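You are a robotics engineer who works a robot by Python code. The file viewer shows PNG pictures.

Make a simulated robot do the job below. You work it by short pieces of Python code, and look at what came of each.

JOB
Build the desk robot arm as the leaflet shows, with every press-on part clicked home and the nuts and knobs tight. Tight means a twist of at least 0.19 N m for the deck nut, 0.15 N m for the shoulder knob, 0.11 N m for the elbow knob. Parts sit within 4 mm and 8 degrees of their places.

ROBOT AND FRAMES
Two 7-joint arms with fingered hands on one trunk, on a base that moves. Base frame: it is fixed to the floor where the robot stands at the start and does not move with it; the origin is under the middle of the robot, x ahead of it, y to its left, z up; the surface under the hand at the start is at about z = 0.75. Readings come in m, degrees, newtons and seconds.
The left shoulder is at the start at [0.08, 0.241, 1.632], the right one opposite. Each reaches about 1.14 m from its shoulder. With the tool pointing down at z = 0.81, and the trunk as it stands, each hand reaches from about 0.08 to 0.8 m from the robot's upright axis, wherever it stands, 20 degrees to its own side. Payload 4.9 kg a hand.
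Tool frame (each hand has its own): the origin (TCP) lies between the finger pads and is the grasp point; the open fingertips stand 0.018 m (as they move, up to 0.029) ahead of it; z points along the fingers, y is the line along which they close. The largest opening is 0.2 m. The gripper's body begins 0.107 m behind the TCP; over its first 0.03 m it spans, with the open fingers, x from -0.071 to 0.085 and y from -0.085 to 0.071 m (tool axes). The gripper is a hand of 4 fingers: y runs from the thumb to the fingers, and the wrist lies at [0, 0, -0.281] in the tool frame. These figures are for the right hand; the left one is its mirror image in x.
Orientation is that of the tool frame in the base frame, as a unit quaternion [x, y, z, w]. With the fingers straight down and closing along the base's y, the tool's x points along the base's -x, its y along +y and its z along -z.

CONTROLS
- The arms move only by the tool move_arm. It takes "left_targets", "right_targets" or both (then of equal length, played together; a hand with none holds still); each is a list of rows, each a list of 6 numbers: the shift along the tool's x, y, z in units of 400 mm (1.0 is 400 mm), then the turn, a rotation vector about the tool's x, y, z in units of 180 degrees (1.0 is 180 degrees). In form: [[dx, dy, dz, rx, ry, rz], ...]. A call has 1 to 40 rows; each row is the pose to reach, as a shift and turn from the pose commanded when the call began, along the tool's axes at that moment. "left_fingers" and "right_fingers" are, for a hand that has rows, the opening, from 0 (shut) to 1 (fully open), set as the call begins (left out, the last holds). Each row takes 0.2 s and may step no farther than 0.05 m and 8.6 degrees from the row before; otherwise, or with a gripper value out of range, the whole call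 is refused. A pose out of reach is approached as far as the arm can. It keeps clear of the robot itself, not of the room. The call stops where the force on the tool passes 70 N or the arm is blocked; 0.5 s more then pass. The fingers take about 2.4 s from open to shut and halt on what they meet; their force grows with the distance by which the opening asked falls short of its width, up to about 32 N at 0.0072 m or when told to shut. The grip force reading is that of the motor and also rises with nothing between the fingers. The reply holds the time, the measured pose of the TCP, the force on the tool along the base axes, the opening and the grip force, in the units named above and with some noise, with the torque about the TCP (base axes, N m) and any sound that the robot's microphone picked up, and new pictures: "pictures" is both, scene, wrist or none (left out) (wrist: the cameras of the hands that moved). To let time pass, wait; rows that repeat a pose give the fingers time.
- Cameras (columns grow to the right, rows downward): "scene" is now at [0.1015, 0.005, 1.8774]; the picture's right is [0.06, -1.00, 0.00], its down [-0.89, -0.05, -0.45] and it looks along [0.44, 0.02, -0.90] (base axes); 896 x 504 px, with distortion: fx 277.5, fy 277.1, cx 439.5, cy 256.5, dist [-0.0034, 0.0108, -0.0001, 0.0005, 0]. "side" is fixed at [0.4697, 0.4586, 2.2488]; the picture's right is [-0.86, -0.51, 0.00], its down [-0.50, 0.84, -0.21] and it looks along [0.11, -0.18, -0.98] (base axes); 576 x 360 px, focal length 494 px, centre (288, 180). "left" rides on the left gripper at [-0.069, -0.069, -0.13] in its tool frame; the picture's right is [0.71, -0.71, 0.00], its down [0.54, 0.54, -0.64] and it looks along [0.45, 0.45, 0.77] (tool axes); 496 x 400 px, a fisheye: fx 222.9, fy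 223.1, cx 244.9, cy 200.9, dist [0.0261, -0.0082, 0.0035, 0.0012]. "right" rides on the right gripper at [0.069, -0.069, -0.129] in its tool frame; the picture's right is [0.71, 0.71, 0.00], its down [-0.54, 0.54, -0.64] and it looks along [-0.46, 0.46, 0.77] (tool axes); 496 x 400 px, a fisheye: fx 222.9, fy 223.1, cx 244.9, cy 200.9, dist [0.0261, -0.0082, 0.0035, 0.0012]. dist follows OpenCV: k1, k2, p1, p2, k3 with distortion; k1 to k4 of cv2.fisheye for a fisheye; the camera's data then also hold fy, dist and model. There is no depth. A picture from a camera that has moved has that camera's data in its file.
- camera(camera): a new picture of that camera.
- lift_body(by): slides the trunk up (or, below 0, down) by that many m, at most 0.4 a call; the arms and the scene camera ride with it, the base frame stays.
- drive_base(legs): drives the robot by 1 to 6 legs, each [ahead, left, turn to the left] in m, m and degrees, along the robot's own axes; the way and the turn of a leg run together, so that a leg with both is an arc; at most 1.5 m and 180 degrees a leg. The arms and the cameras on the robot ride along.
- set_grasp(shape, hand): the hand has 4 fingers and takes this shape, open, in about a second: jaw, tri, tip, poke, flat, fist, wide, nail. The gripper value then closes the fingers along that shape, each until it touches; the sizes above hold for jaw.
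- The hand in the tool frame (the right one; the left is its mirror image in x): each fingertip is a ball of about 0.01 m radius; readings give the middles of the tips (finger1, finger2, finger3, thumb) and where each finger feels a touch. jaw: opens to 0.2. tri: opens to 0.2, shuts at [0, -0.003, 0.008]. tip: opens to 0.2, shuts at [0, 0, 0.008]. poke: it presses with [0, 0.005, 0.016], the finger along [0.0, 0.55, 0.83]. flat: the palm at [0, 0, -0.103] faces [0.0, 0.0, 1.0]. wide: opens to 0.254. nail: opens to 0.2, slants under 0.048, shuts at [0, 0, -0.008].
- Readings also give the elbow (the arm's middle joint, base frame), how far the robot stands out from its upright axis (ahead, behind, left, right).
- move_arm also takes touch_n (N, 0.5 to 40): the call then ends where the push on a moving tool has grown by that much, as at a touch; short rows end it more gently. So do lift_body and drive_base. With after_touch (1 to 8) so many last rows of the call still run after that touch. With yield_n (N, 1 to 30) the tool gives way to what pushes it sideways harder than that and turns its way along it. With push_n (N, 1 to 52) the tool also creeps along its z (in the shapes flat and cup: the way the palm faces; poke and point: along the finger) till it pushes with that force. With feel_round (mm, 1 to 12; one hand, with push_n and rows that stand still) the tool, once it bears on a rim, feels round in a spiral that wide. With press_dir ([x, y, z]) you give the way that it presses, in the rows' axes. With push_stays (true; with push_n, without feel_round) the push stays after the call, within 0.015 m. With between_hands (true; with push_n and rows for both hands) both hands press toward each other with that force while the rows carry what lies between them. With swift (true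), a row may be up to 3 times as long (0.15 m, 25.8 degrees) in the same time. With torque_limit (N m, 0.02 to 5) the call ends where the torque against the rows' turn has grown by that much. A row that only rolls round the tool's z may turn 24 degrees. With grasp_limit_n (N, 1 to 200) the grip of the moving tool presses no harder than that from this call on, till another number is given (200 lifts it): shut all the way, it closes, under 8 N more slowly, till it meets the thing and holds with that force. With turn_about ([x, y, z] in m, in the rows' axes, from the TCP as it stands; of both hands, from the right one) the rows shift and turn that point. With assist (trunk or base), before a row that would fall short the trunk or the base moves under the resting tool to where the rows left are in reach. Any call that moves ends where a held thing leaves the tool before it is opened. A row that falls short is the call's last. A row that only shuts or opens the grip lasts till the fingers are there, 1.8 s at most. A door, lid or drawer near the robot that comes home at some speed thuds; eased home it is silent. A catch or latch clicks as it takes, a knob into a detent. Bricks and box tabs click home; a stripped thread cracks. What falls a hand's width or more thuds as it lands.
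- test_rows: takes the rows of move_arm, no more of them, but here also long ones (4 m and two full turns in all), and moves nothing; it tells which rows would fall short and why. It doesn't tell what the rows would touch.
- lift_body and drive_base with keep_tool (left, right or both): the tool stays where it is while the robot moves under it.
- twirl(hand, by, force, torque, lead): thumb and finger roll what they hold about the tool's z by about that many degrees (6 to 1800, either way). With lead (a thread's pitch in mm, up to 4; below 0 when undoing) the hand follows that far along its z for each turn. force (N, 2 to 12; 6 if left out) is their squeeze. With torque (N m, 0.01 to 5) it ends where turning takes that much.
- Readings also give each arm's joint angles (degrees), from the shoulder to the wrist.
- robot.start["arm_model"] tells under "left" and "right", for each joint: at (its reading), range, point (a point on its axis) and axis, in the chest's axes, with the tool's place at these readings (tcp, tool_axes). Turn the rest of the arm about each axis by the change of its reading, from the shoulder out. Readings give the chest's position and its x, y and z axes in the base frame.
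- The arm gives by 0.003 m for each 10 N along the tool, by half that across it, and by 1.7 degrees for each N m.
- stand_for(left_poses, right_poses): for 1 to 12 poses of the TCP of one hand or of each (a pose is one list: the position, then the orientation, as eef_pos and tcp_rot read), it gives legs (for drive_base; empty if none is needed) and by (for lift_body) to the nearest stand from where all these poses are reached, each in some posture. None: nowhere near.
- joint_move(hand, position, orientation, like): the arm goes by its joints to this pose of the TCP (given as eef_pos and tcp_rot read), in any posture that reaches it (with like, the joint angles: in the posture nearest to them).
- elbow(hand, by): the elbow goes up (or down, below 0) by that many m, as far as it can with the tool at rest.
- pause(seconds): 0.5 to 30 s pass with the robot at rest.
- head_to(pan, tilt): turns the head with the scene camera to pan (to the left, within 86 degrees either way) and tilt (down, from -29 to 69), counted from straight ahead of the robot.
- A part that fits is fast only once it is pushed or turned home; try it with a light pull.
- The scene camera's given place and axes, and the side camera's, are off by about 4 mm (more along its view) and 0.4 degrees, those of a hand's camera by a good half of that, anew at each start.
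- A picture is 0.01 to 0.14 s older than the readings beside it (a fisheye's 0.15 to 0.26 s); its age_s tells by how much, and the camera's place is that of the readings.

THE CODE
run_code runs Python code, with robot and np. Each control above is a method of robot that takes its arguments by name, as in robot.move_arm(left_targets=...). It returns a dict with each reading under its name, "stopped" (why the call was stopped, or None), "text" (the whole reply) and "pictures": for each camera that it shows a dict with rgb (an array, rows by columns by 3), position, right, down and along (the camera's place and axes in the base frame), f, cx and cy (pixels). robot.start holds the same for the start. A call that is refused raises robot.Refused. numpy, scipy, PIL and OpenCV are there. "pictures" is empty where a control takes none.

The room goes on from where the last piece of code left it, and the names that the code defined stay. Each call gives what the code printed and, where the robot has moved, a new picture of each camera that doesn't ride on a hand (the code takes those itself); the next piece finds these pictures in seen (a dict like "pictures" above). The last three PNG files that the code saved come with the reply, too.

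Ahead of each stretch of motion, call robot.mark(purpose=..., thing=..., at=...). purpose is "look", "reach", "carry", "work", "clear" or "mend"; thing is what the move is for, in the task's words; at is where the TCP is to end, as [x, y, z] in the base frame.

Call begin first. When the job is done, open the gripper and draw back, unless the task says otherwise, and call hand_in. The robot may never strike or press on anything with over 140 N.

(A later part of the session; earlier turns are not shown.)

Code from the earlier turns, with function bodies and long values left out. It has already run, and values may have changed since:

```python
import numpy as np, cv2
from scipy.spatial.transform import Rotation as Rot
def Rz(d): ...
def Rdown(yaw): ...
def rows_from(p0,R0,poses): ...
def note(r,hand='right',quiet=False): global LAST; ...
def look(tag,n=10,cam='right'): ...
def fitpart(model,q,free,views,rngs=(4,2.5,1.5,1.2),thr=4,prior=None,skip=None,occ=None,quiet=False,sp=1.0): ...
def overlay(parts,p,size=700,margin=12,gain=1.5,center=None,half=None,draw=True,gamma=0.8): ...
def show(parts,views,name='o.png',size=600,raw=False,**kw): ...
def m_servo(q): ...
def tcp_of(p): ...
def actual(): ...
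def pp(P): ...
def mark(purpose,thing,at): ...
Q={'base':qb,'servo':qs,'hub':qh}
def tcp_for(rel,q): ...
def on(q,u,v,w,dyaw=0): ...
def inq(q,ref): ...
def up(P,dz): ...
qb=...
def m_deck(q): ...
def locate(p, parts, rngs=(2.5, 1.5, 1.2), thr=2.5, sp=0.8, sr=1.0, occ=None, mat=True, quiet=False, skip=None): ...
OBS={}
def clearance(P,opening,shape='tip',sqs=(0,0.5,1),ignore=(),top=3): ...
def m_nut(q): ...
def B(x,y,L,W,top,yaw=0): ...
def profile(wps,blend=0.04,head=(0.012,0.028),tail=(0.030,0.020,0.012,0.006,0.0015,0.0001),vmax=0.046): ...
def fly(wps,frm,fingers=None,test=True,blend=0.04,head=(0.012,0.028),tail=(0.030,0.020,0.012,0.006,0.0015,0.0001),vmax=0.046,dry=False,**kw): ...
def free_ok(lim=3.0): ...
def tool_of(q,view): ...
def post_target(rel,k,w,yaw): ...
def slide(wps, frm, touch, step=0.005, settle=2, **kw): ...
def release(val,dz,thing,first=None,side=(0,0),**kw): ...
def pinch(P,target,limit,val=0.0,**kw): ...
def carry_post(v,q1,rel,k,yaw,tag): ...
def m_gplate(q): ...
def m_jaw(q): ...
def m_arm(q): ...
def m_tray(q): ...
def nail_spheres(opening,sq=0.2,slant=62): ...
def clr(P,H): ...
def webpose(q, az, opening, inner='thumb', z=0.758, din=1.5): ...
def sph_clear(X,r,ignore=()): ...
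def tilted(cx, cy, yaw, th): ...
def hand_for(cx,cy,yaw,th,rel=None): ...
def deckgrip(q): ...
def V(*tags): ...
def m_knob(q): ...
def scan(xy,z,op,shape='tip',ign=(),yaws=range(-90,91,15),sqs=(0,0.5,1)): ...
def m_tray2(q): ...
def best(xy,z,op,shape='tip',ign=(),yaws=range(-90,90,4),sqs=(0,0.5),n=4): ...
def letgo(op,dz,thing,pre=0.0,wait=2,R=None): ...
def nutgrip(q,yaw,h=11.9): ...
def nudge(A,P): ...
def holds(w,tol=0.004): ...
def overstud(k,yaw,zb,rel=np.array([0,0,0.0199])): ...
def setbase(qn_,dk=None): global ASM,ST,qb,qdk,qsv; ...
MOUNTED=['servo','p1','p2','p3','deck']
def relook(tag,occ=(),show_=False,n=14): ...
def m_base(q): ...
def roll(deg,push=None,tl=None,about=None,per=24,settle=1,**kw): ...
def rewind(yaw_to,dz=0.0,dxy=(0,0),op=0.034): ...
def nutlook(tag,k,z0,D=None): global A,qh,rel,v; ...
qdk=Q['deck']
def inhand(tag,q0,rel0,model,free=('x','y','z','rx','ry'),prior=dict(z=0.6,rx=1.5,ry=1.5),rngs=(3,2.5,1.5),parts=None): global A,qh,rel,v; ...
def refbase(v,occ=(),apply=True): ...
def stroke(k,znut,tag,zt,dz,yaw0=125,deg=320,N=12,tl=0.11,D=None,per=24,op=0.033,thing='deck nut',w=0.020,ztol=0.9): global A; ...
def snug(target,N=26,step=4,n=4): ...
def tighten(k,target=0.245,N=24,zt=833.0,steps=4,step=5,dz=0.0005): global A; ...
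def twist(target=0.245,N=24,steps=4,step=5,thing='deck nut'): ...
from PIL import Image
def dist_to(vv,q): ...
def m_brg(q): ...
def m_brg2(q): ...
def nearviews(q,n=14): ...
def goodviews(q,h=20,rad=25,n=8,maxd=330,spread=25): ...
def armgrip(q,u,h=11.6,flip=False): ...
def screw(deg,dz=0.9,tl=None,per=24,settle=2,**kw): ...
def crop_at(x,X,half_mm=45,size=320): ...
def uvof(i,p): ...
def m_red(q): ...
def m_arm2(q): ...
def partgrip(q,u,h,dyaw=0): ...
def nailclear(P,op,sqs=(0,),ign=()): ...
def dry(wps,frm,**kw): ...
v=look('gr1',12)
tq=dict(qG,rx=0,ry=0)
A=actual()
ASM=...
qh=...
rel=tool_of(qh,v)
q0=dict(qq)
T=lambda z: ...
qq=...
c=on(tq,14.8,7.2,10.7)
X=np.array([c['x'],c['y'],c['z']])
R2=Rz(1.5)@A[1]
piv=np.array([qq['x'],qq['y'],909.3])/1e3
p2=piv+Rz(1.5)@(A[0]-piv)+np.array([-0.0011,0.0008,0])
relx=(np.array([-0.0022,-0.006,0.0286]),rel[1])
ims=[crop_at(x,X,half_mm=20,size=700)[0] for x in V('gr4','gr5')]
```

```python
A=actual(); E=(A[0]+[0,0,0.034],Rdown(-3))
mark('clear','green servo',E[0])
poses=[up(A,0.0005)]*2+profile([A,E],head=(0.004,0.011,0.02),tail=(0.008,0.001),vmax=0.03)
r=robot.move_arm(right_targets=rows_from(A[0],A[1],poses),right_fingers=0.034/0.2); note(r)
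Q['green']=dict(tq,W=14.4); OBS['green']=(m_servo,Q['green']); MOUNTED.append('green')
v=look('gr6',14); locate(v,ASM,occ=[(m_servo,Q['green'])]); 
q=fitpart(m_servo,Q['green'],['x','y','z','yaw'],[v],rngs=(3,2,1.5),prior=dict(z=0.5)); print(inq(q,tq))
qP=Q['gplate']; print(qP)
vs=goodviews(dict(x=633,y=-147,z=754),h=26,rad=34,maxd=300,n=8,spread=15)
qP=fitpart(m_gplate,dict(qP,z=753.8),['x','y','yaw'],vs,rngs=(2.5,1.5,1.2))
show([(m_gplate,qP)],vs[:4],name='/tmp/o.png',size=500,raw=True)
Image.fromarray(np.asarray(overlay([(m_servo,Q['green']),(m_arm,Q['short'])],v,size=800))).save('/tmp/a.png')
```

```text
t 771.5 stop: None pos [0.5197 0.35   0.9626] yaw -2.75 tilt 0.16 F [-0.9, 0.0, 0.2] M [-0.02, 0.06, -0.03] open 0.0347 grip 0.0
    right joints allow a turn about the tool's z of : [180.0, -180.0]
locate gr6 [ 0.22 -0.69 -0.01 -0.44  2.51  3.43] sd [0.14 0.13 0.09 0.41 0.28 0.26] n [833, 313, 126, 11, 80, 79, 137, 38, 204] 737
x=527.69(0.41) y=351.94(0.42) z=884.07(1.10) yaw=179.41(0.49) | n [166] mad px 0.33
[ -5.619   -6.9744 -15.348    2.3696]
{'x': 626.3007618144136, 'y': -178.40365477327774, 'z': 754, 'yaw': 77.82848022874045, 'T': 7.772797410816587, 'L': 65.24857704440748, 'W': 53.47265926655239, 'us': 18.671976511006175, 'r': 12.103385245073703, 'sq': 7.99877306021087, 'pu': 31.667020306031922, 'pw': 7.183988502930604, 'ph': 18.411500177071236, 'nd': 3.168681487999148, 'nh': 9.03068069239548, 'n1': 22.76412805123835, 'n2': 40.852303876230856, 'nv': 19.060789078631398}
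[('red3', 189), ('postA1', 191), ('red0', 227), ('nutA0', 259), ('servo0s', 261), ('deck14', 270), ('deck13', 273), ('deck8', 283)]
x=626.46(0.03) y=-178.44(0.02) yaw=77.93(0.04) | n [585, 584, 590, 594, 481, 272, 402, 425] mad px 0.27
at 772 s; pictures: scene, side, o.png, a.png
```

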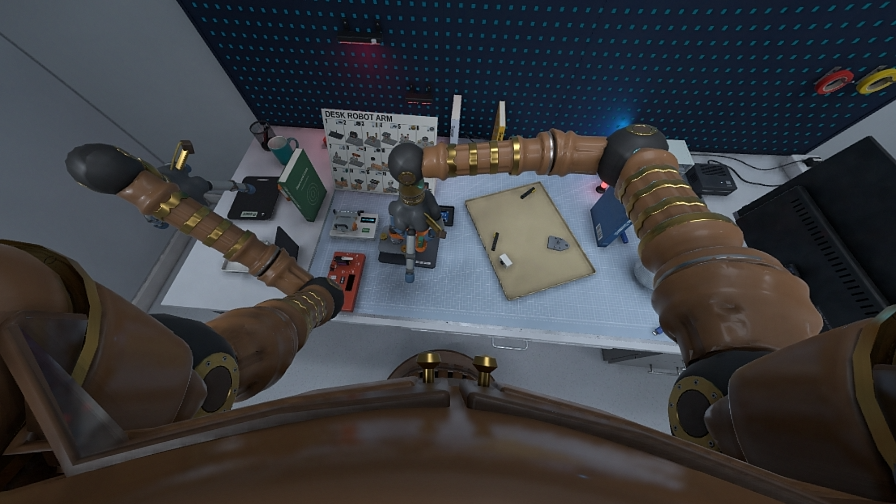

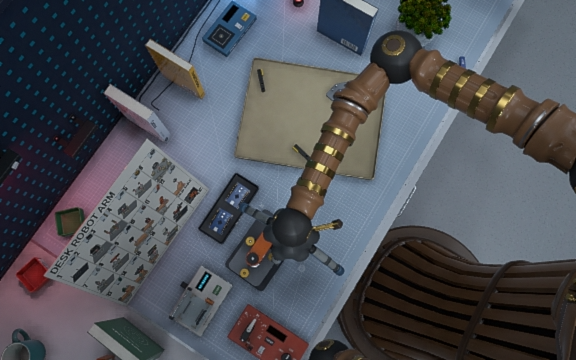

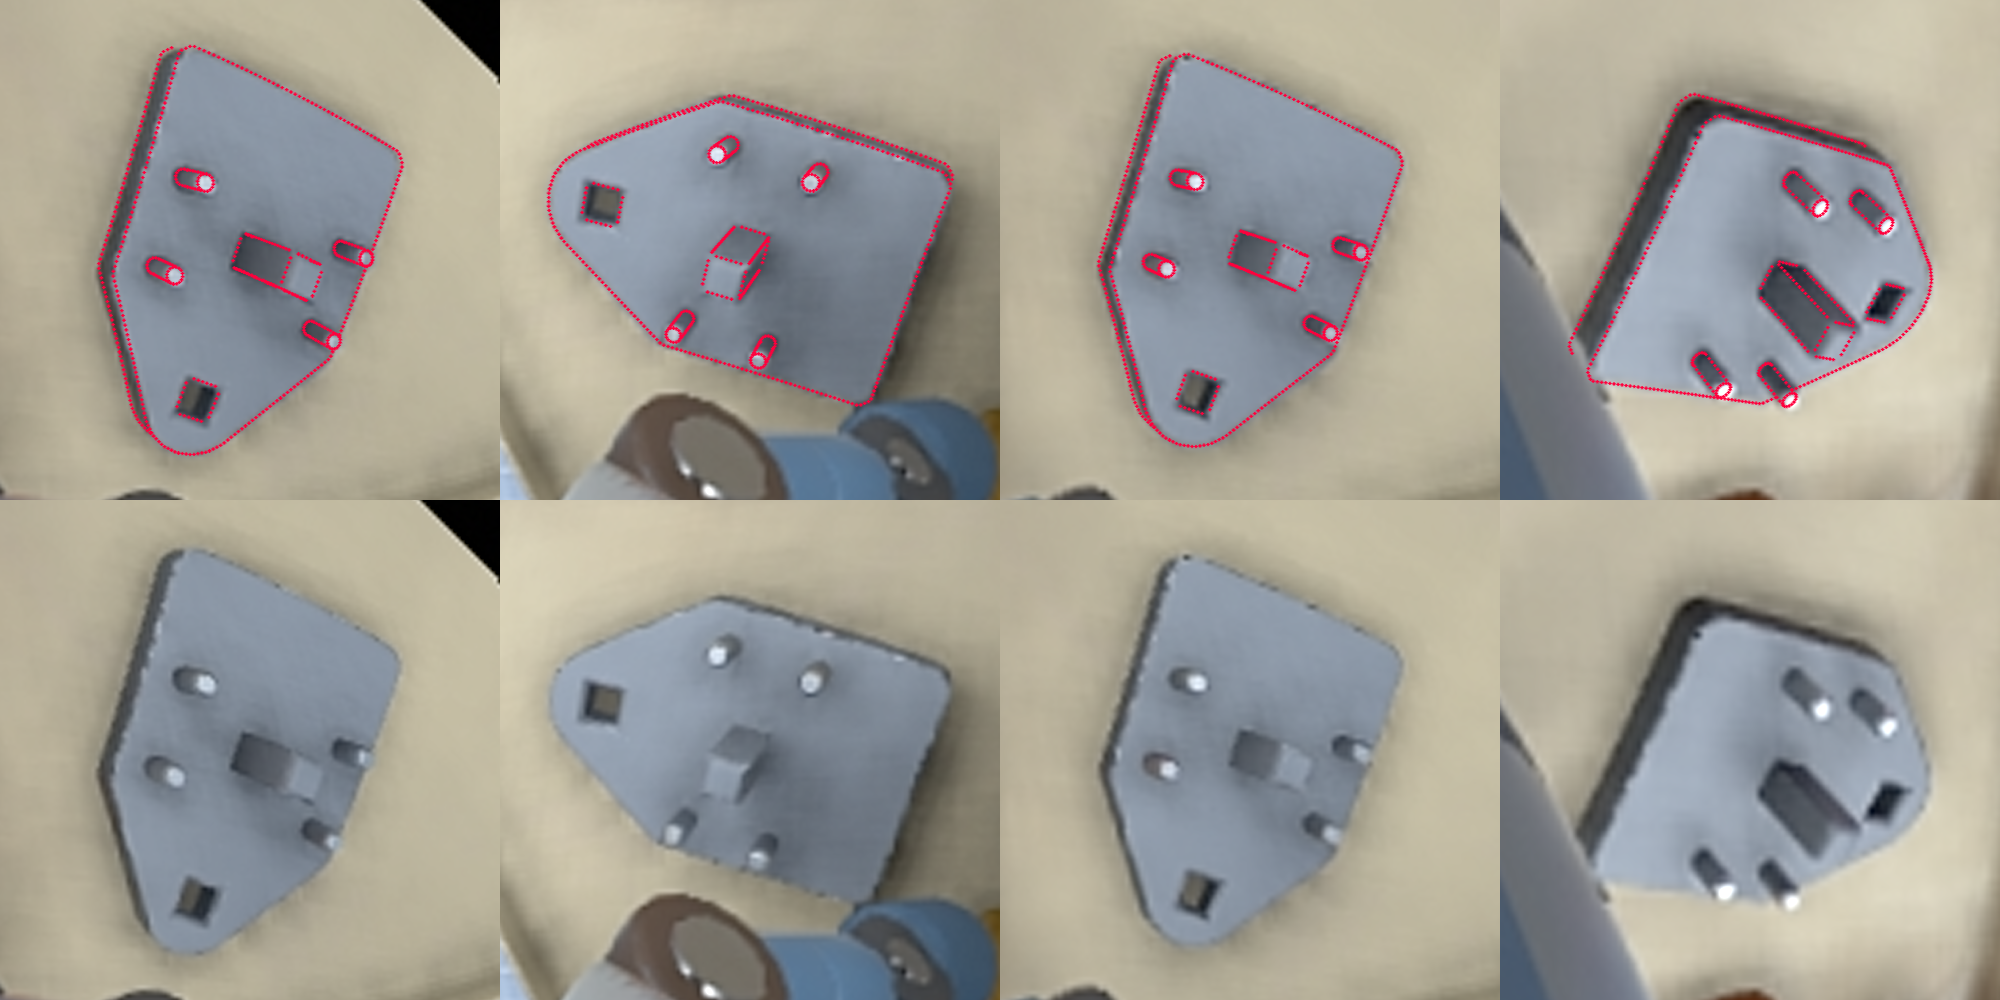

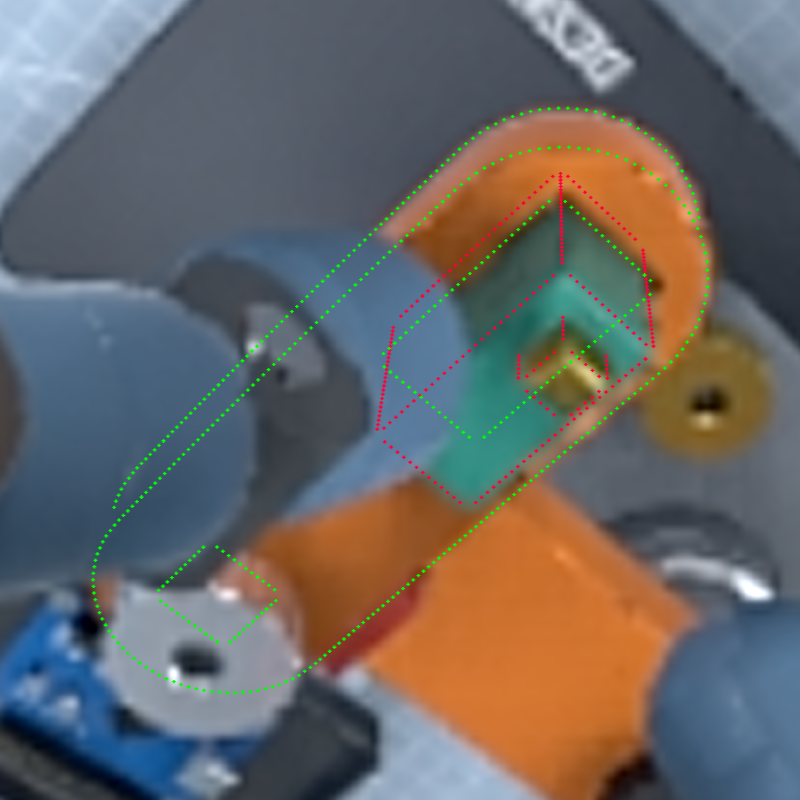

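```python
q=fitpart(m_servo,Q['green'],['x','y','yaw'],[v],rngs=(2,1.5,1.2),occ=[(m_arm,Q['short'])]); print(inq(q,tq))
Q['gplate']=qP; OBS['gplate']=(m_gplate,qP)
def peggrip(q,yaw,h=19.2):
    p=on(q,q['pu'],0,0); return (np.array([p['x'],p['y'],q['z']+h+8])/1e3,Rdown(yaw))
e=on(Q['green'],Q['green']['so'],0,Q['green']['H']); tqP=dict(qP,rx=0,ry=0); tqP.update(x=e['x'],y=e['y'],z=e['z'],yaw=Q['green']['yaw']+90); print(e)
A=actual()
for y0,y1 in ((qP['yaw']-90,tqP['yaw']-450),(qP['yaw']-270,tqP['yaw']-270)):
    Pg=peggrip(qP,y0); Pp=peggrip(tqP,y1)
    print(round(y0),round(y1),clearance(Pg,0.020,'tip',(0,0.5,1),('gplate',)),clearance(Pp,0.006,'tip',(0,0.5,1),('gplate',)))
    mid=lambda a,b,f:(a[0]*(1-f)+b[0]*f,Rdown(yy[0]*(1-f)+yy[1]*f))
    yy=(-3,y0); w1=[(np.array([0.57,0.12,0.95]),Rdown(-3*0.5+y0*0.5)),up(Pg,0.07),Pg]
    w2=[up(Pg,0.06),(np.array([0.56,0.10,0.97]),Rdown(y0*0.45+y1*0.55)),up(Pp,0.03),Pp]
    rows=rows_from(A[0],A[1],w1+w2); print(robot.test_rows(right_targets=rows)['text'].split('\n')[0])
```

```text
x=521.70(0.07) y=345.54(0.07) yaw=178.87(0.42) | n [126] mad px 0.20
[ 0.039  -0.2725  0.      1.8284]
{'x': np.float64(513.9589523301277), 'y': np.float64(345.67154986889915), 'z': np.float64(926.8783089156772), 'yaw': 177.03858041546, 'rx': 0, 'ry': 0}
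-12 -183 [('tray', (2.1, 3)), ('bluebook', (75.1, 4)), ('jaw2', (133.4, 3))] [('green', (7.5, 4)), ('short', (25.5, 4)), ('knobE', (40.7, 1))]
every row is in reach
-192 -3 [('tray', (2.1, 1)), ('bluebook', (75.1, 2)), ('jaw2', (133.4, 1))] [('green', (7.5, 2)), ('short', (25.5, 2)), ('knobE', (40.7, 3))]
right hand would fall short: row 2, 3, 4, 5 (row 2: joint 7 at its end (1 is at the shoulder); short by 0.04 m and 36.0 degrees; another posture of the arm reaches the last pose; with assist the robot looks for a place from which the rows are in reach)
at 772 s; pictures: scene, side
```

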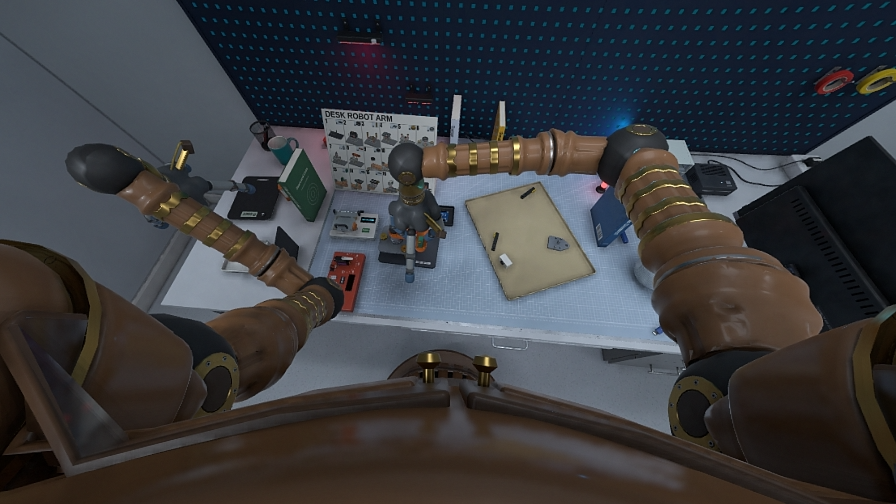

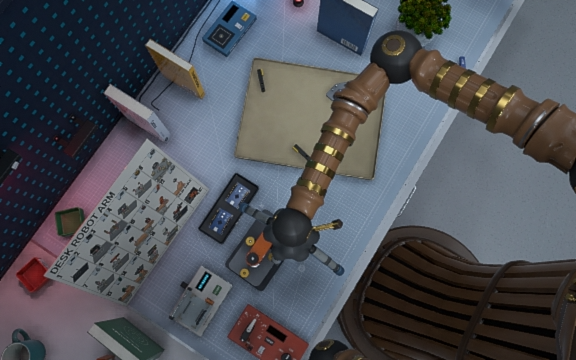

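```python
Pg=peggrip(qP,qP['yaw']-90)
mark('reach','gripper plate',Pg[0])
r=fly([(np.array([0.57,0.14,0.95]),Rdown(-7)),up(Pg,0.07),up(Pg,0.024)],A,fingers=0.021/0.2,blend=0.04)
v=look('gp0',12); locate(v,[]); A=tcp_of(v); pp(A)
qP=fitpart(m_gplate,qP,['x','y','yaw'],[v],rngs=(3,2,1.5))
show([(m_gplate,qP)],[v],name='/tmp/o.png',size=600,raw=True)
```

```text
t 775.9 stop: None pos [ 0.6318 -0.1468  0.8029] yaw -12.06 tilt 0.26 F [0.4, 0.0, -0.6] M [-0.01, -0.04, 0.03] open 0.021 grip 0.1
    right joints allow a turn about the tool's z of : [250.0, -130.0]
locate gp0 [-0.19 -2.12  0.56  0.66 -0.93 -0.  ] sd [0.14 0.21 0.16 0.82 0.4  0.37] n [] 214
pos [ 632.4485 -147.5678  802.3026] yaw -12.14 z axis deg [-0.2314  0.1884]
x=626.59(0.06) y=-178.58(0.06) yaw=78.00(0.10) | n [454] mad px 0.25
at 776 s; pictures: scene, side, o.png
```

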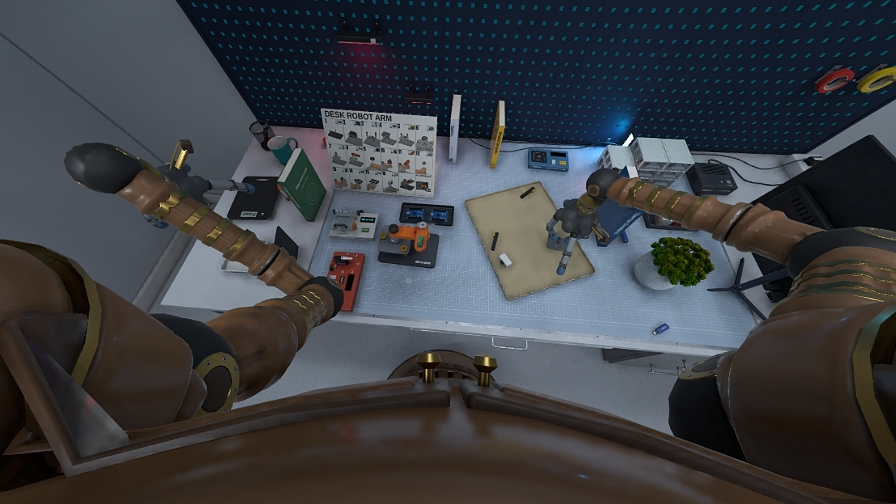

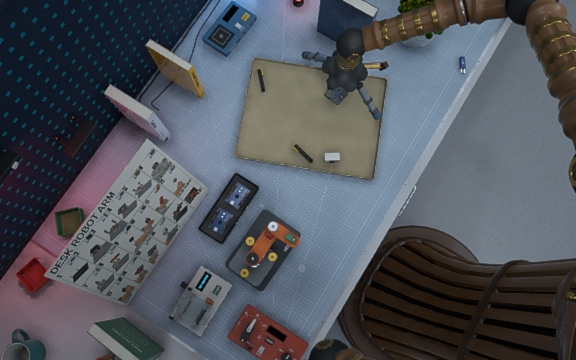

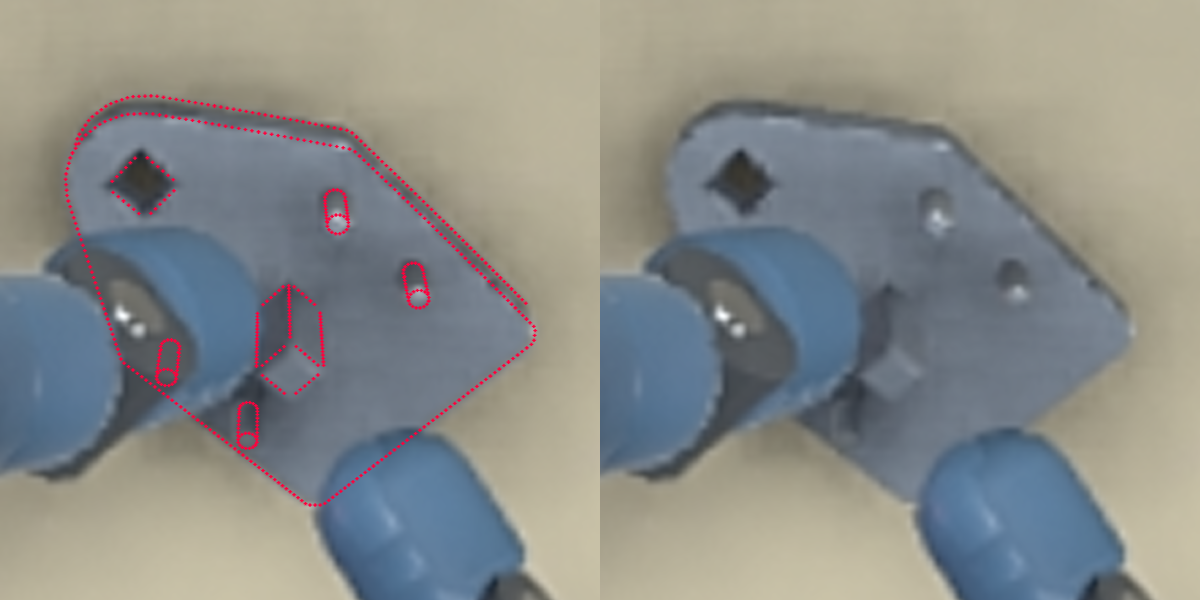

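```python
Pg=peggrip(qP,qP['yaw']-90,h=18.7)
r=slide([up(Pg,0.017),up(Pg,0.001),Pg,up(Pg,-0.0003)],A,2.5,step=0.005)
v=look('gp1',12); locate(v,[(m_gplate,qP)]); A=tcp_of(v); pp(A); print(Pg[1].T@(Pg[0]-A[0])*1e3, LAST['right_force'])
```

```text
t 778.1 stop: stopped in row 7 (right hand): the force on the tool changed by as much as was asked; the commanded pose now lies on the row's line, as far along as the tool got pos [ 0.6327 -0.1476  0.7811] yaw -12.06 tilt 0.26 F [-0.4, 0.0, 0.9] M [-0.04, -0.02, -0.02] open 0.021 grip 0.1
    right_touch : [None, None, None, [0.0028, -0.0208, 0.0193]]
    right joints allow a turn about the tool's z of : [250.0, -130.0]
    stopped in row 7 (right hand) : the force on the tool changed by as much as was asked; the commanded pose now lies on the row's line, as far along as the tool got
locate gp1 [-0.08  0.64 -0.44  0.09  0.17  0.47] sd [0.12 0.13 0.17 0.8  0.38 0.5 ] n [479] 175
pos [ 633.035  -147.233   780.6521] yaw -12.11 z axis deg [0.1666 0.1573]
[-0.2131 -0.3309  0.1521] [-0.4, 0.0, 0.9]
at 778 s; pictures: scene, side
```

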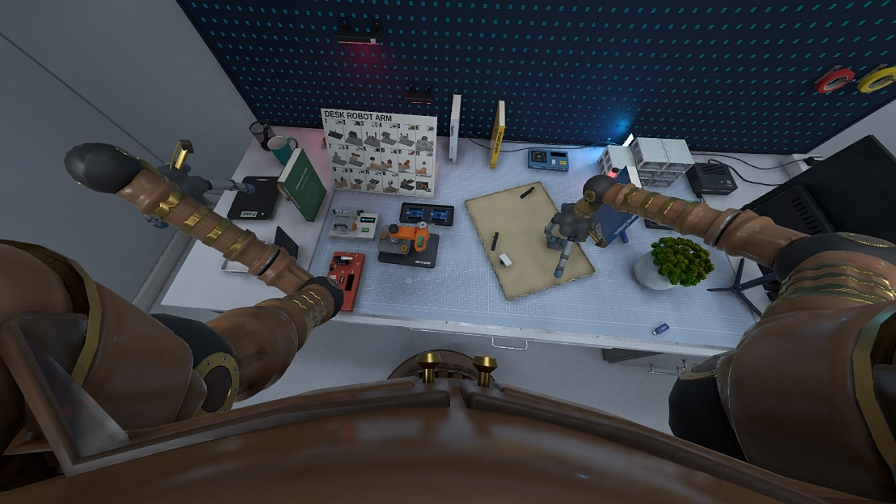

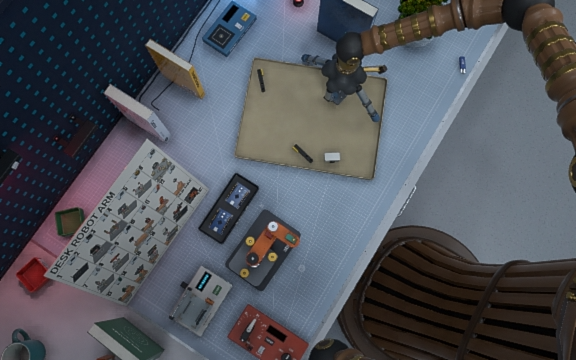

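```python
q0=dict(qP,rx=0,ry=0); rel0=(A[1].T@(np.array([qP['x'],qP['y'],753.8])/1e3-A[0]),A[1].T@Rz(qP['yaw']))
r=robot.move_arm(right_targets=[[0,0,-0.0003/0.4,0,0,0]],right_fingers=0.0,grasp_limit_n=14); note(r)
Pp=tcp_for(rel0,dict(tqP,z=939)); pp(Pp)
mark('carry','gripper plate',up(Pp,-0.012)[0])
r=robot.move_arm(right_targets=[[0,0,-a/400,0,0,0] for a in (3,10,18)]); note(r)
inhand('gp2',q0,rel0,m_gplate,free=('x','y','z','rx','ry','yaw'),prior=dict(z=0.5,rx=2,ry=2,yaw=2),parts=[(m_jaw,Q['jaw2'])])
show([(m_gplate,qh)],[v],name='/tmp/o.png',size=600,raw=True)
```

```text
t 779.2 stop: None pos [ 0.6323 -0.146   0.7817] yaw -12.06 tilt 0.26 F [-0.3, -0.3, 0.0] M [0.01, 0.0, -0.04] open 0.005 grip 14.2
    right_touch : [None, [0.0001, 0.004, 0.0081], None, [0.0004, -0.004, 0.0074]]
    right joints allow a turn about the tool's z of : [250.0, -130.0]
pos [512.5187 313.7054 965.8521] yaw 176.93 z axis deg [-0.1398 -0.1815]
t 780.3 stop: None pos [ 0.6322 -0.1467  0.7995] yaw -12.06 tilt 0.26 F [-0.5, -0.1, -0.7] M [0.03, -0.01, -0.02] open 0.0053 grip 14.2
    right_touch : [None, [0.0005, 0.0052, 0.0081], None, [0.0001, -0.0037, 0.0082]]
    right joints allow a turn about the tool's z of : [250.0, -130.0]
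locate gp2 [-0.54 -0.41  0.5   0.07 -0.89 -0.18] sd [0.14 0.2  0.17 0.83 0.42 0.34] n [] 239
pos [ 632.4227 -146.6649  798.9852] yaw -12.10 z axis deg [0.238  0.1579]
x=625.92(0.18) y=-177.32(0.11) z=770.54(0.32) rx=2.02(0.28) ry=-1.07(0.22) yaw=78.18(0.16) | n [350] mad px 0.23
in hand mm [  0.0365 -31.4429  28.3302] axis [ 0.425  -1.9977] yaw rel 90.28
at 780 s; pictures: scene, side, o.png
```

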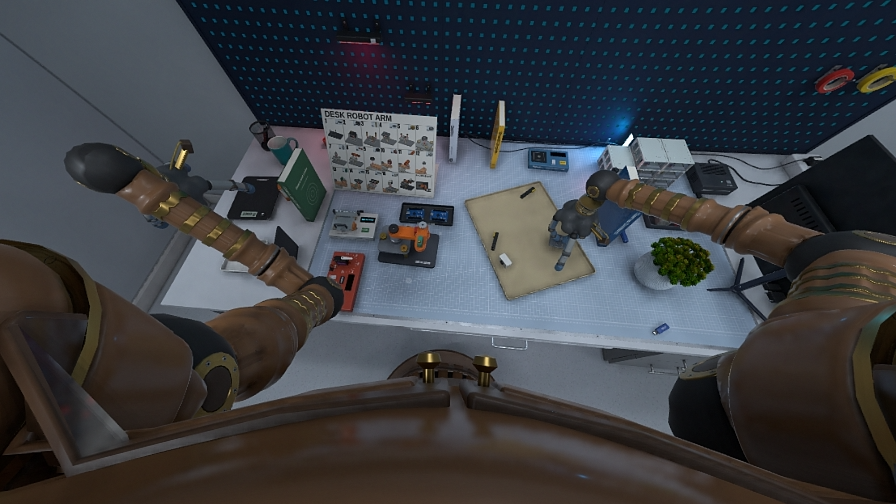

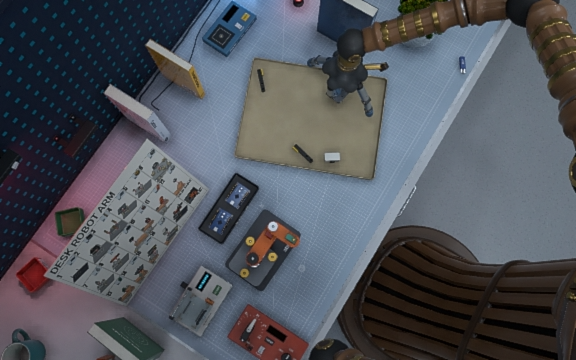

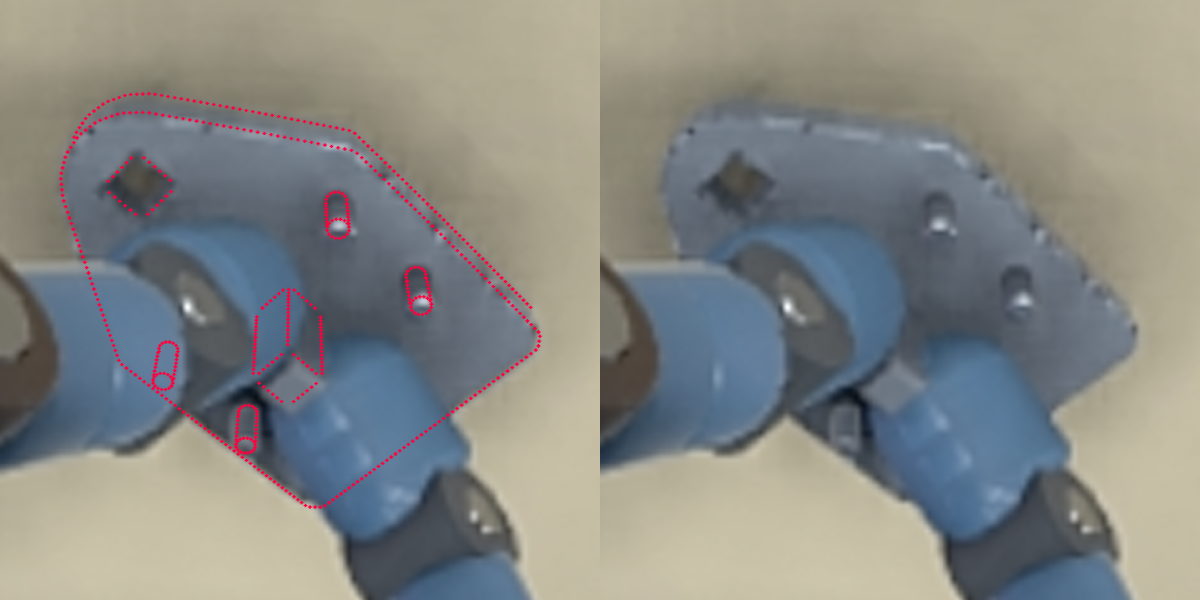

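```python
rel1=(np.array([0.0,-0.0317,0.0275]),rel0[1]); q0=dict(qh)
Pp=tcp_for(rel1,dict(tqP,z=939.5))
wps=[up(A,0.045),(np.array([0.59,0.03,0.94]),Rdown(-75)),(np.array([0.53,0.24,0.985]),Rdown(-160)),up(Pp,0.014),Pp]
print(min((clearance(P,0.005,'tip',(0.5,1),('gplate',),top=1)[0][1][0],i) for i,P in enumerate(profile([A]+wps,blend=0.02))), dry(wps,A,blend=0.02))
r=fly(wps,A,head=(0.010,0.025),blend=0.02); print(LAST['right_joint angles'])
ASM=[(m_base,qb),(m_deck,qdk)]+[(m_knob,Q[k]) for k in ('n1','n2','n3','knobS','knobE')]+[(m_arm,Q['long']),(m_red,Q['red']),(m_arm,Q['short']),(m_servo,Q['green'])]
inhand('gp3',q0,rel1,m_gplate,free=('x','y','z','rx','ry','yaw'),prior=dict(z=0.5,rx=2,ry=2,yaw=2),parts=ASM)
print(inq(qh,tqP))
show([(m_gplate,qh),(m_servo,Q['green'])],[v],name='/tmp/o.png',size=800,raw=True)
```

```text
(18.7, 27) (28, 'every row is in reach')
t 786.7 stop: None pos [0.5136 0.3138 0.9671] yaw 177.14 tilt 0.23 F [-0.5, -0.1, -0.4] M [-0.03, -0.01, 0.01] open 0.0052 grip 13.9
    right_touch : [None, [0.0003, 0.0054, 0.0083], None, [0.0, -0.0025, 0.0079]]
    right joints allow a turn about the tool's z of : [0.0, -360.0]
[20.7, 47.2, -80.4, 111.6, 50.8, -111.4, 172.3]
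locate gp3 [ 1.32  0.33  0.24 -1.98 -0.4   1.34] sd [0.11 0.1  0.1  0.35 0.27 0.24] n [429, 217, 148, 118, 100, 136, 223, 133, 311, 111] 486
pos [514.1246 314.1278 967.3478] yaw 177.13 z axis deg [-0.1296 -0.2962]
x=515.47(0.16) y=345.17(0.10) z=939.13(0.30) rx=-1.70(0.31) ry=1.49(0.25) yaw=-92.46(0.17) | n [375] mad px 0.31
in hand mm [ -0.1556 -31.2144  28.0489] axis [ 1.2919 -1.467 ] yaw rel 90.41
[ 0.4274  1.5355 12.2566  0.502 ]
at 787 s; pictures: scene, side, o.png
```

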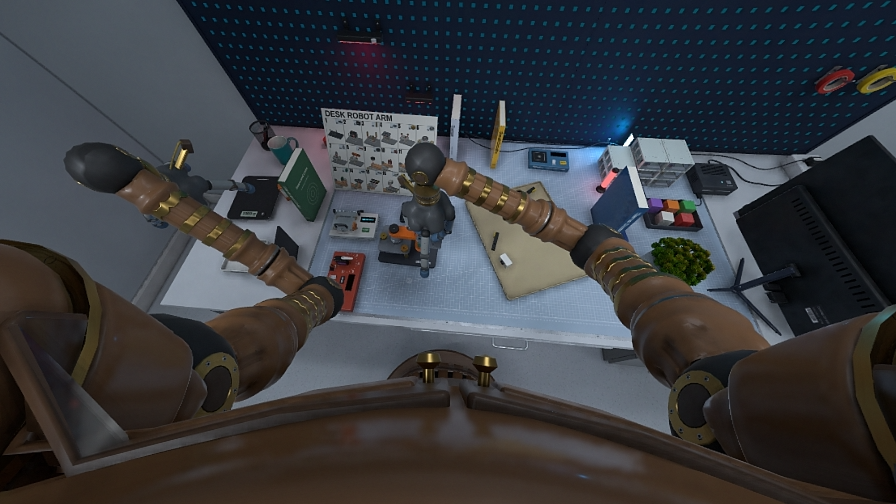

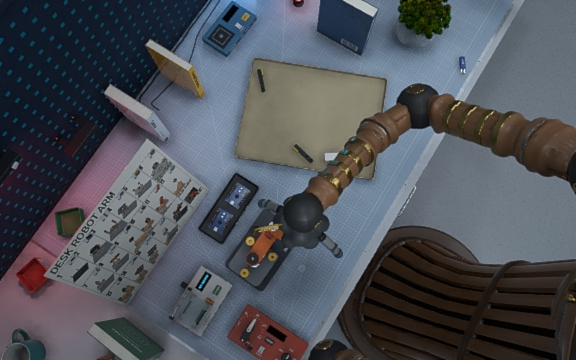

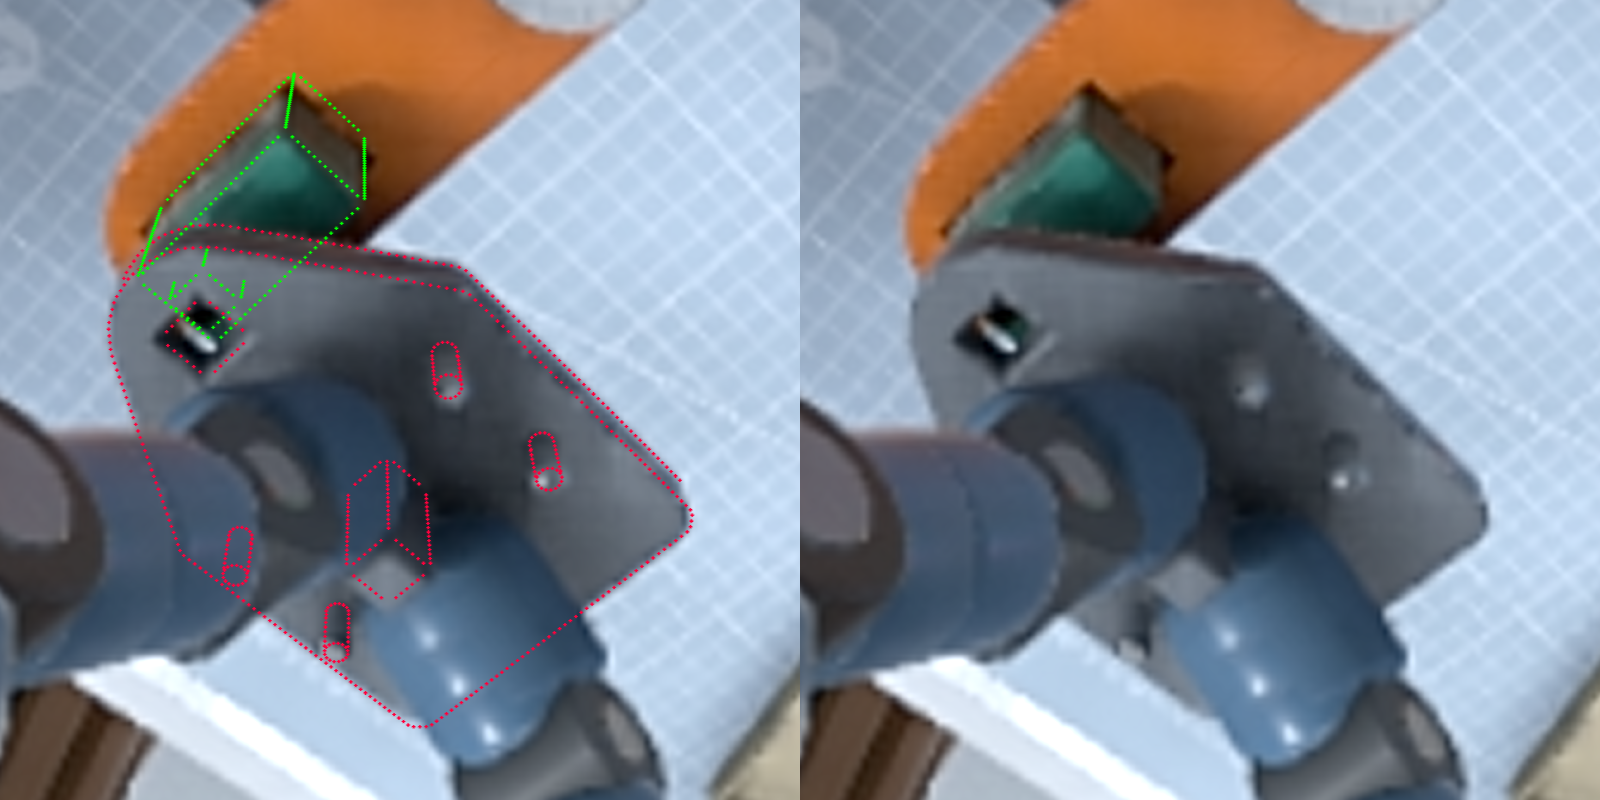

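```python
tqP.update(x=tqP['x']+0.0,y=tqP['y']+0.2)
relx=(np.array([-0.0001,-0.0315,0.0277]),rel[1]*1.0)
Rm=Rot.from_matrix(rel1[1].T@rel[1]).as_rotvec(); relx=(relx[0],rel1[1]@Rot.from_rotvec(Rm*0.6).as_matrix())
T=lambda z: tcp_for(relx,dict(tqP,z=z))
P=T(935.8); pp(P)
rows=rows_from(A[0],A[1],[P,P,P]); print(robot.test_rows(right_targets=rows_from(A[0],A[1],[P,T(925)]))['text'].split('\n')[0])
r=robot.move_arm(right_targets=rows); note(r)
inhand('gp4',q0,relx,m_gplate,free=('x','y','rx','ry','yaw'),prior=dict(rx=1,ry=1,yaw=2),parts=ASM)
print(inq(qh,tqP))
X=np.array([tqP['x'],tqP['y'],940.])
Image.fromarray(np.hstack([crop_at(v,X,half_mm=14,size=700)[0],np.asarray(overlay([(m_gplate,qh),(m_servo,Q['green'])],v,size=700))])).save('/tmp/a.png')
```

```text
pos [511.8946 314.0519 963.0544] yaw 176.73 z axis deg [0.7691 0.7613]
every row is in reach
t 787.5 stop: None pos [0.5101 0.3144 0.9634] yaw 176.56 tilt 1.15 F [-0.6, 0.0, -0.2] M [-0.01, -0.02, -0.01] open 0.0052 grip 13.9
    left_mean force : [-0.18, -0.1, 0.01]
    right_mean force : [-0.2, 0.2, -0.76]
    right_touch : [None, [0.0002, 0.0054, 0.0081], None, [0.0003, -0.0029, 0.0084]]
    right joints allow a turn about the tool's z of : [0.0, -360.0]
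locate gp4 [ 0.65 -1.96 -0.42 -1.95  0.21  1.78] sd [0.11 0.1  0.1  0.36 0.28 0.24] n [446, 225, 150, 120, 101, 150, 220, 139, 310, 99] 487
pos [511.3592 312.9308 963.8568] yaw 176.61 z axis deg [0.7923 0.7305]
x=513.52(0.06) y=344.57(0.06) rx=-0.42(0.16) ry=0.46(0.21) yaw=-92.89(0.12) | n [376] mad px 0.31
in hand mm [ -0.0735 -31.3359  27.6981] axis [ 1.1816 -1.2218] yaw rel 90.50
[ 1.3259 -0.3713  9.7087  0.0667]
at 788 s; pictures: scene, side, a.png
```

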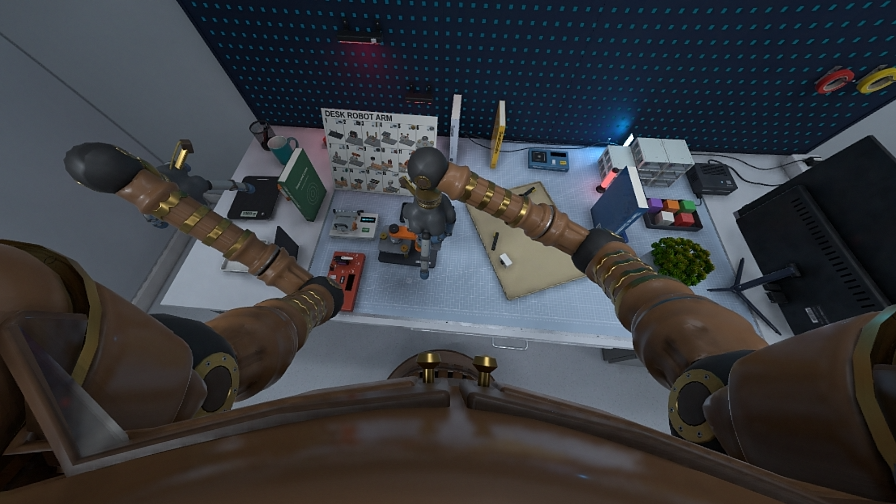

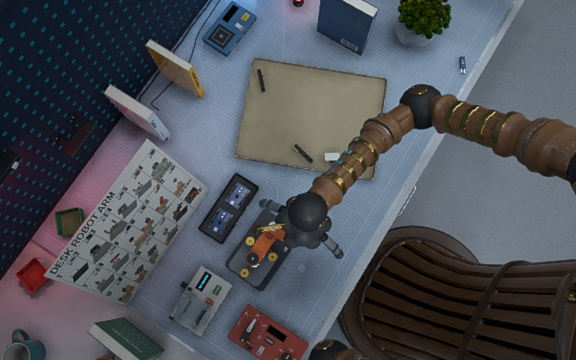

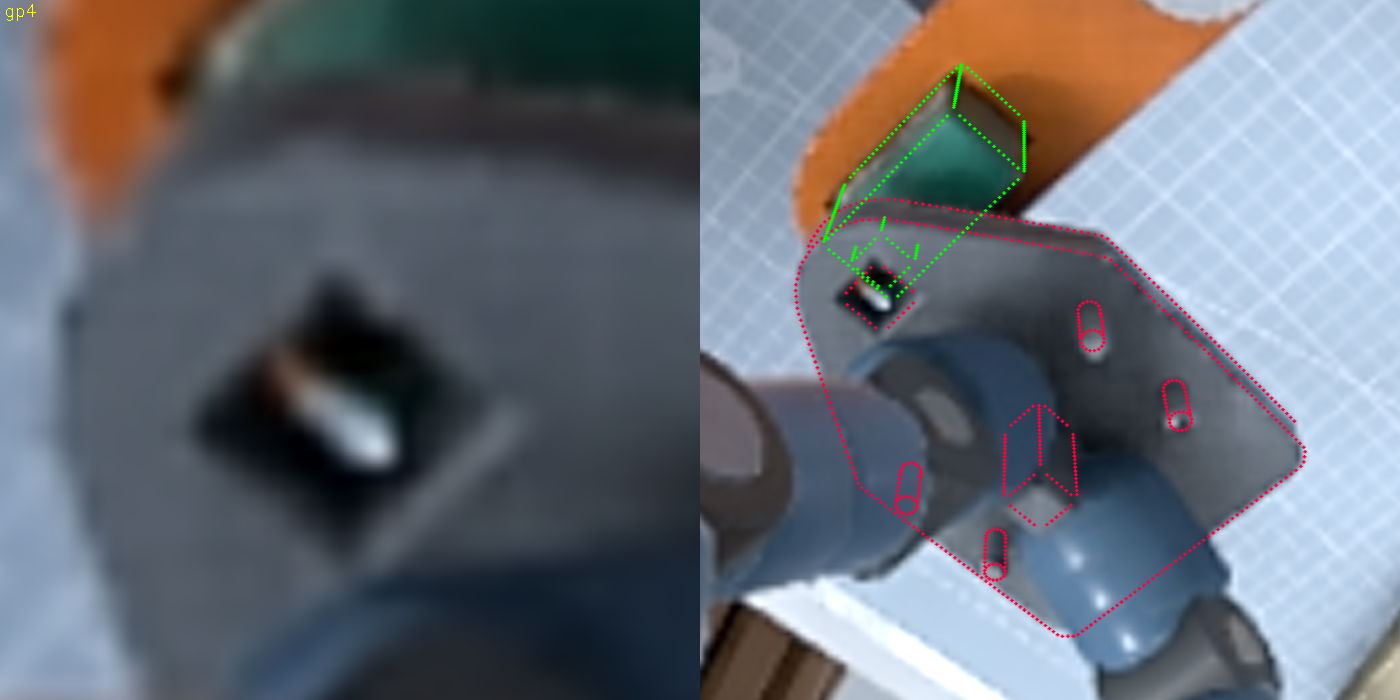

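```python
d=np.array([tqP['x']-qh['x'],tqP['y']-qh['y'],0])/1e3
r=slide([(A[0]+d+[0,0,-0.0005],A[1]),(A[0]+d+[0,0,-0.012],A[1])],A,4.0,step=0.0025)
inhand('gp5',qh,rel,m_gplate,free=('x','y','z','rx','ry','yaw'),prior=dict(z=0.7,rx=2,ry=2,yaw=2),parts=ASM)
print(inq(qh,tqP))
Image.fromarray(np.hstack([crop_at(v,X,half_mm=14,size=700)[0],np.asarray(overlay([(m_gplate,qh),(m_servo,Q['green'])],v,size=700))])).save('/tmp/a.png')
```

```text
t 789.3 stop: stopped in row 7 (right hand): the force on the tool changed by as much as was asked; the commanded pose now lies on the row's line, as far along as the tool got pos [0.5117 0.3155 0.9568] yaw 176.56 tilt 1.06 F [1.2, 0.5, -6.0] M [0.02, 0.03, -0.01] open 0.0046 grip 14.3
    right_touch : [None, [-0.001, 0.0053, 0.008], None, [0.0005, -0.003, 0.0079]]
    right joints allow a turn about the tool's z of : [0.0, -360.0]
    heard : snap
    stopped in row 7 (right hand) : the force on the tool changed by as much as was asked; the commanded pose now lies on the row's line, as far along as the tool got
locate gp5 [ 1.75 -1.13 -0.25 -1.    1.1   0.6 ] sd [0.11 0.09 0.1  0.35 0.28 0.24] n [427, 226, 149, 119, 97, 144, 218, 135, 294, 80] 473
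pos [512.1141 314.0114 955.3798] yaw 176.63 z axis deg [0.7578 0.7227]
x=513.99(0.12) y=346.24(0.09) z=929.63(0.26) rx=2.80(0.22) ry=-0.07(0.19) yaw=-92.07(0.12) | n [386] mad px 0.29
in hand mm [ -0.3417 -31.9382  26.174 ] axis [0.8068 2.0355] yaw rel 91.29
[-0.3717  0.0136  2.7545  0.8898]
at 789 s; pictures: scene, side, a.png
```

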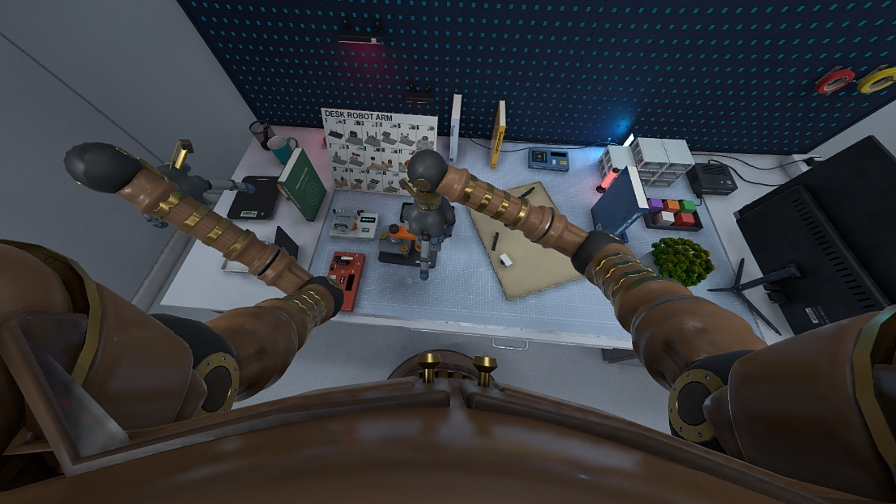

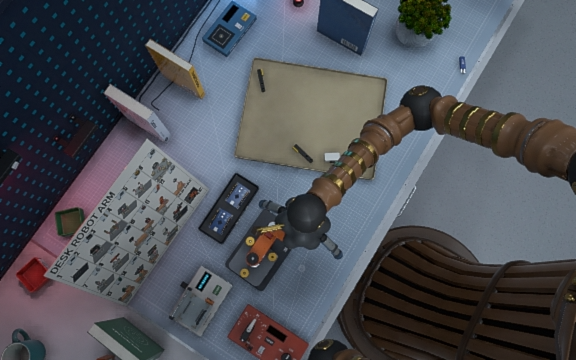

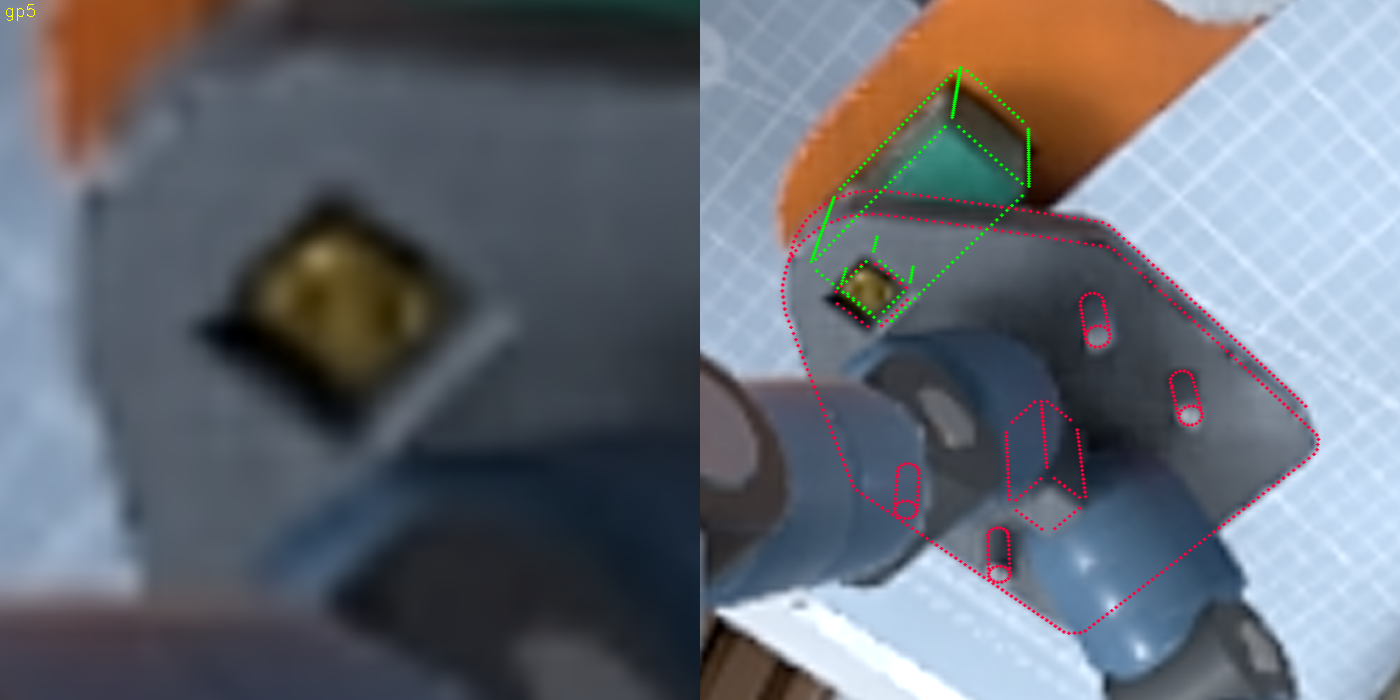

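```python
A=actual(); E=(A[0]+[0,0,0.032],Rdown(-178))
mark('clear','gripper plate',E[0])
poses=[up(A,-0.0015)]*2+profile([A,E],head=(0.003,0.010,0.02),tail=(0.008,0.001,0.0001),vmax=0.03)
r=robot.move_arm(right_targets=rows_from(A[0],A[1],poses),right_fingers=0.024/0.2); note(r)
v=look('gp6',14); locate(v,ASM,occ=[(m_gplate,tqP)]); A=tcp_of(v); pp(A)
q=fitpart(m_gplate,tqP,['x','y','z','yaw','rx','ry'],[v],rngs=(4,3,2,1.5),prior=dict(z=1)); print(inq(q,tqP))
q2=fitpart(m_gplate,tqP,['z','yaw'],[v],rngs=(4,3,2,1.5)); print(inq(q2,tqP))
show([(m_gplate,q2),(m_servo,Q['green'])],[v],name='/tmp/o.png',size=800,raw=True)
```

```text
t 791.4 stop: None pos [0.513  0.3143 0.9888] yaw -178.40 tilt 0.00 F [-0.1, 0.6, -0.3] M [0.01, -0.03, 0.03] open 0.0231 grip 0.2
    right joints allow a turn about the tool's z of : [0.0, -350.0]
locate gp6 [ 1.55 -1.3  -0.12 -2.4   1.01 -0.25] sd [0.11 0.12 0.09 0.37 0.26 0.21] n [478, 207, 146, 131, 96, 142, 223, 135, 293, 88] 567
pos [513.1017 313.7032 989.3374] yaw -178.35 z axis deg [ 0.015  -0.0553]
x=513.68(0.11) y=345.75(0.10) z=929.00(0.30) yaw=268.31(0.10) rx=-0.35(0.20) ry=0.24(0.22) | n [465] mad px 0.23
[ 0.137  -0.2727  2.1261  1.2719]
z=929.53(0.08) yaw=268.07(0.06) | n [463] mad px 0.24
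[0.     0.     2.6532 1.0358]
at 791 s; pictures: scene, side, o.png
```

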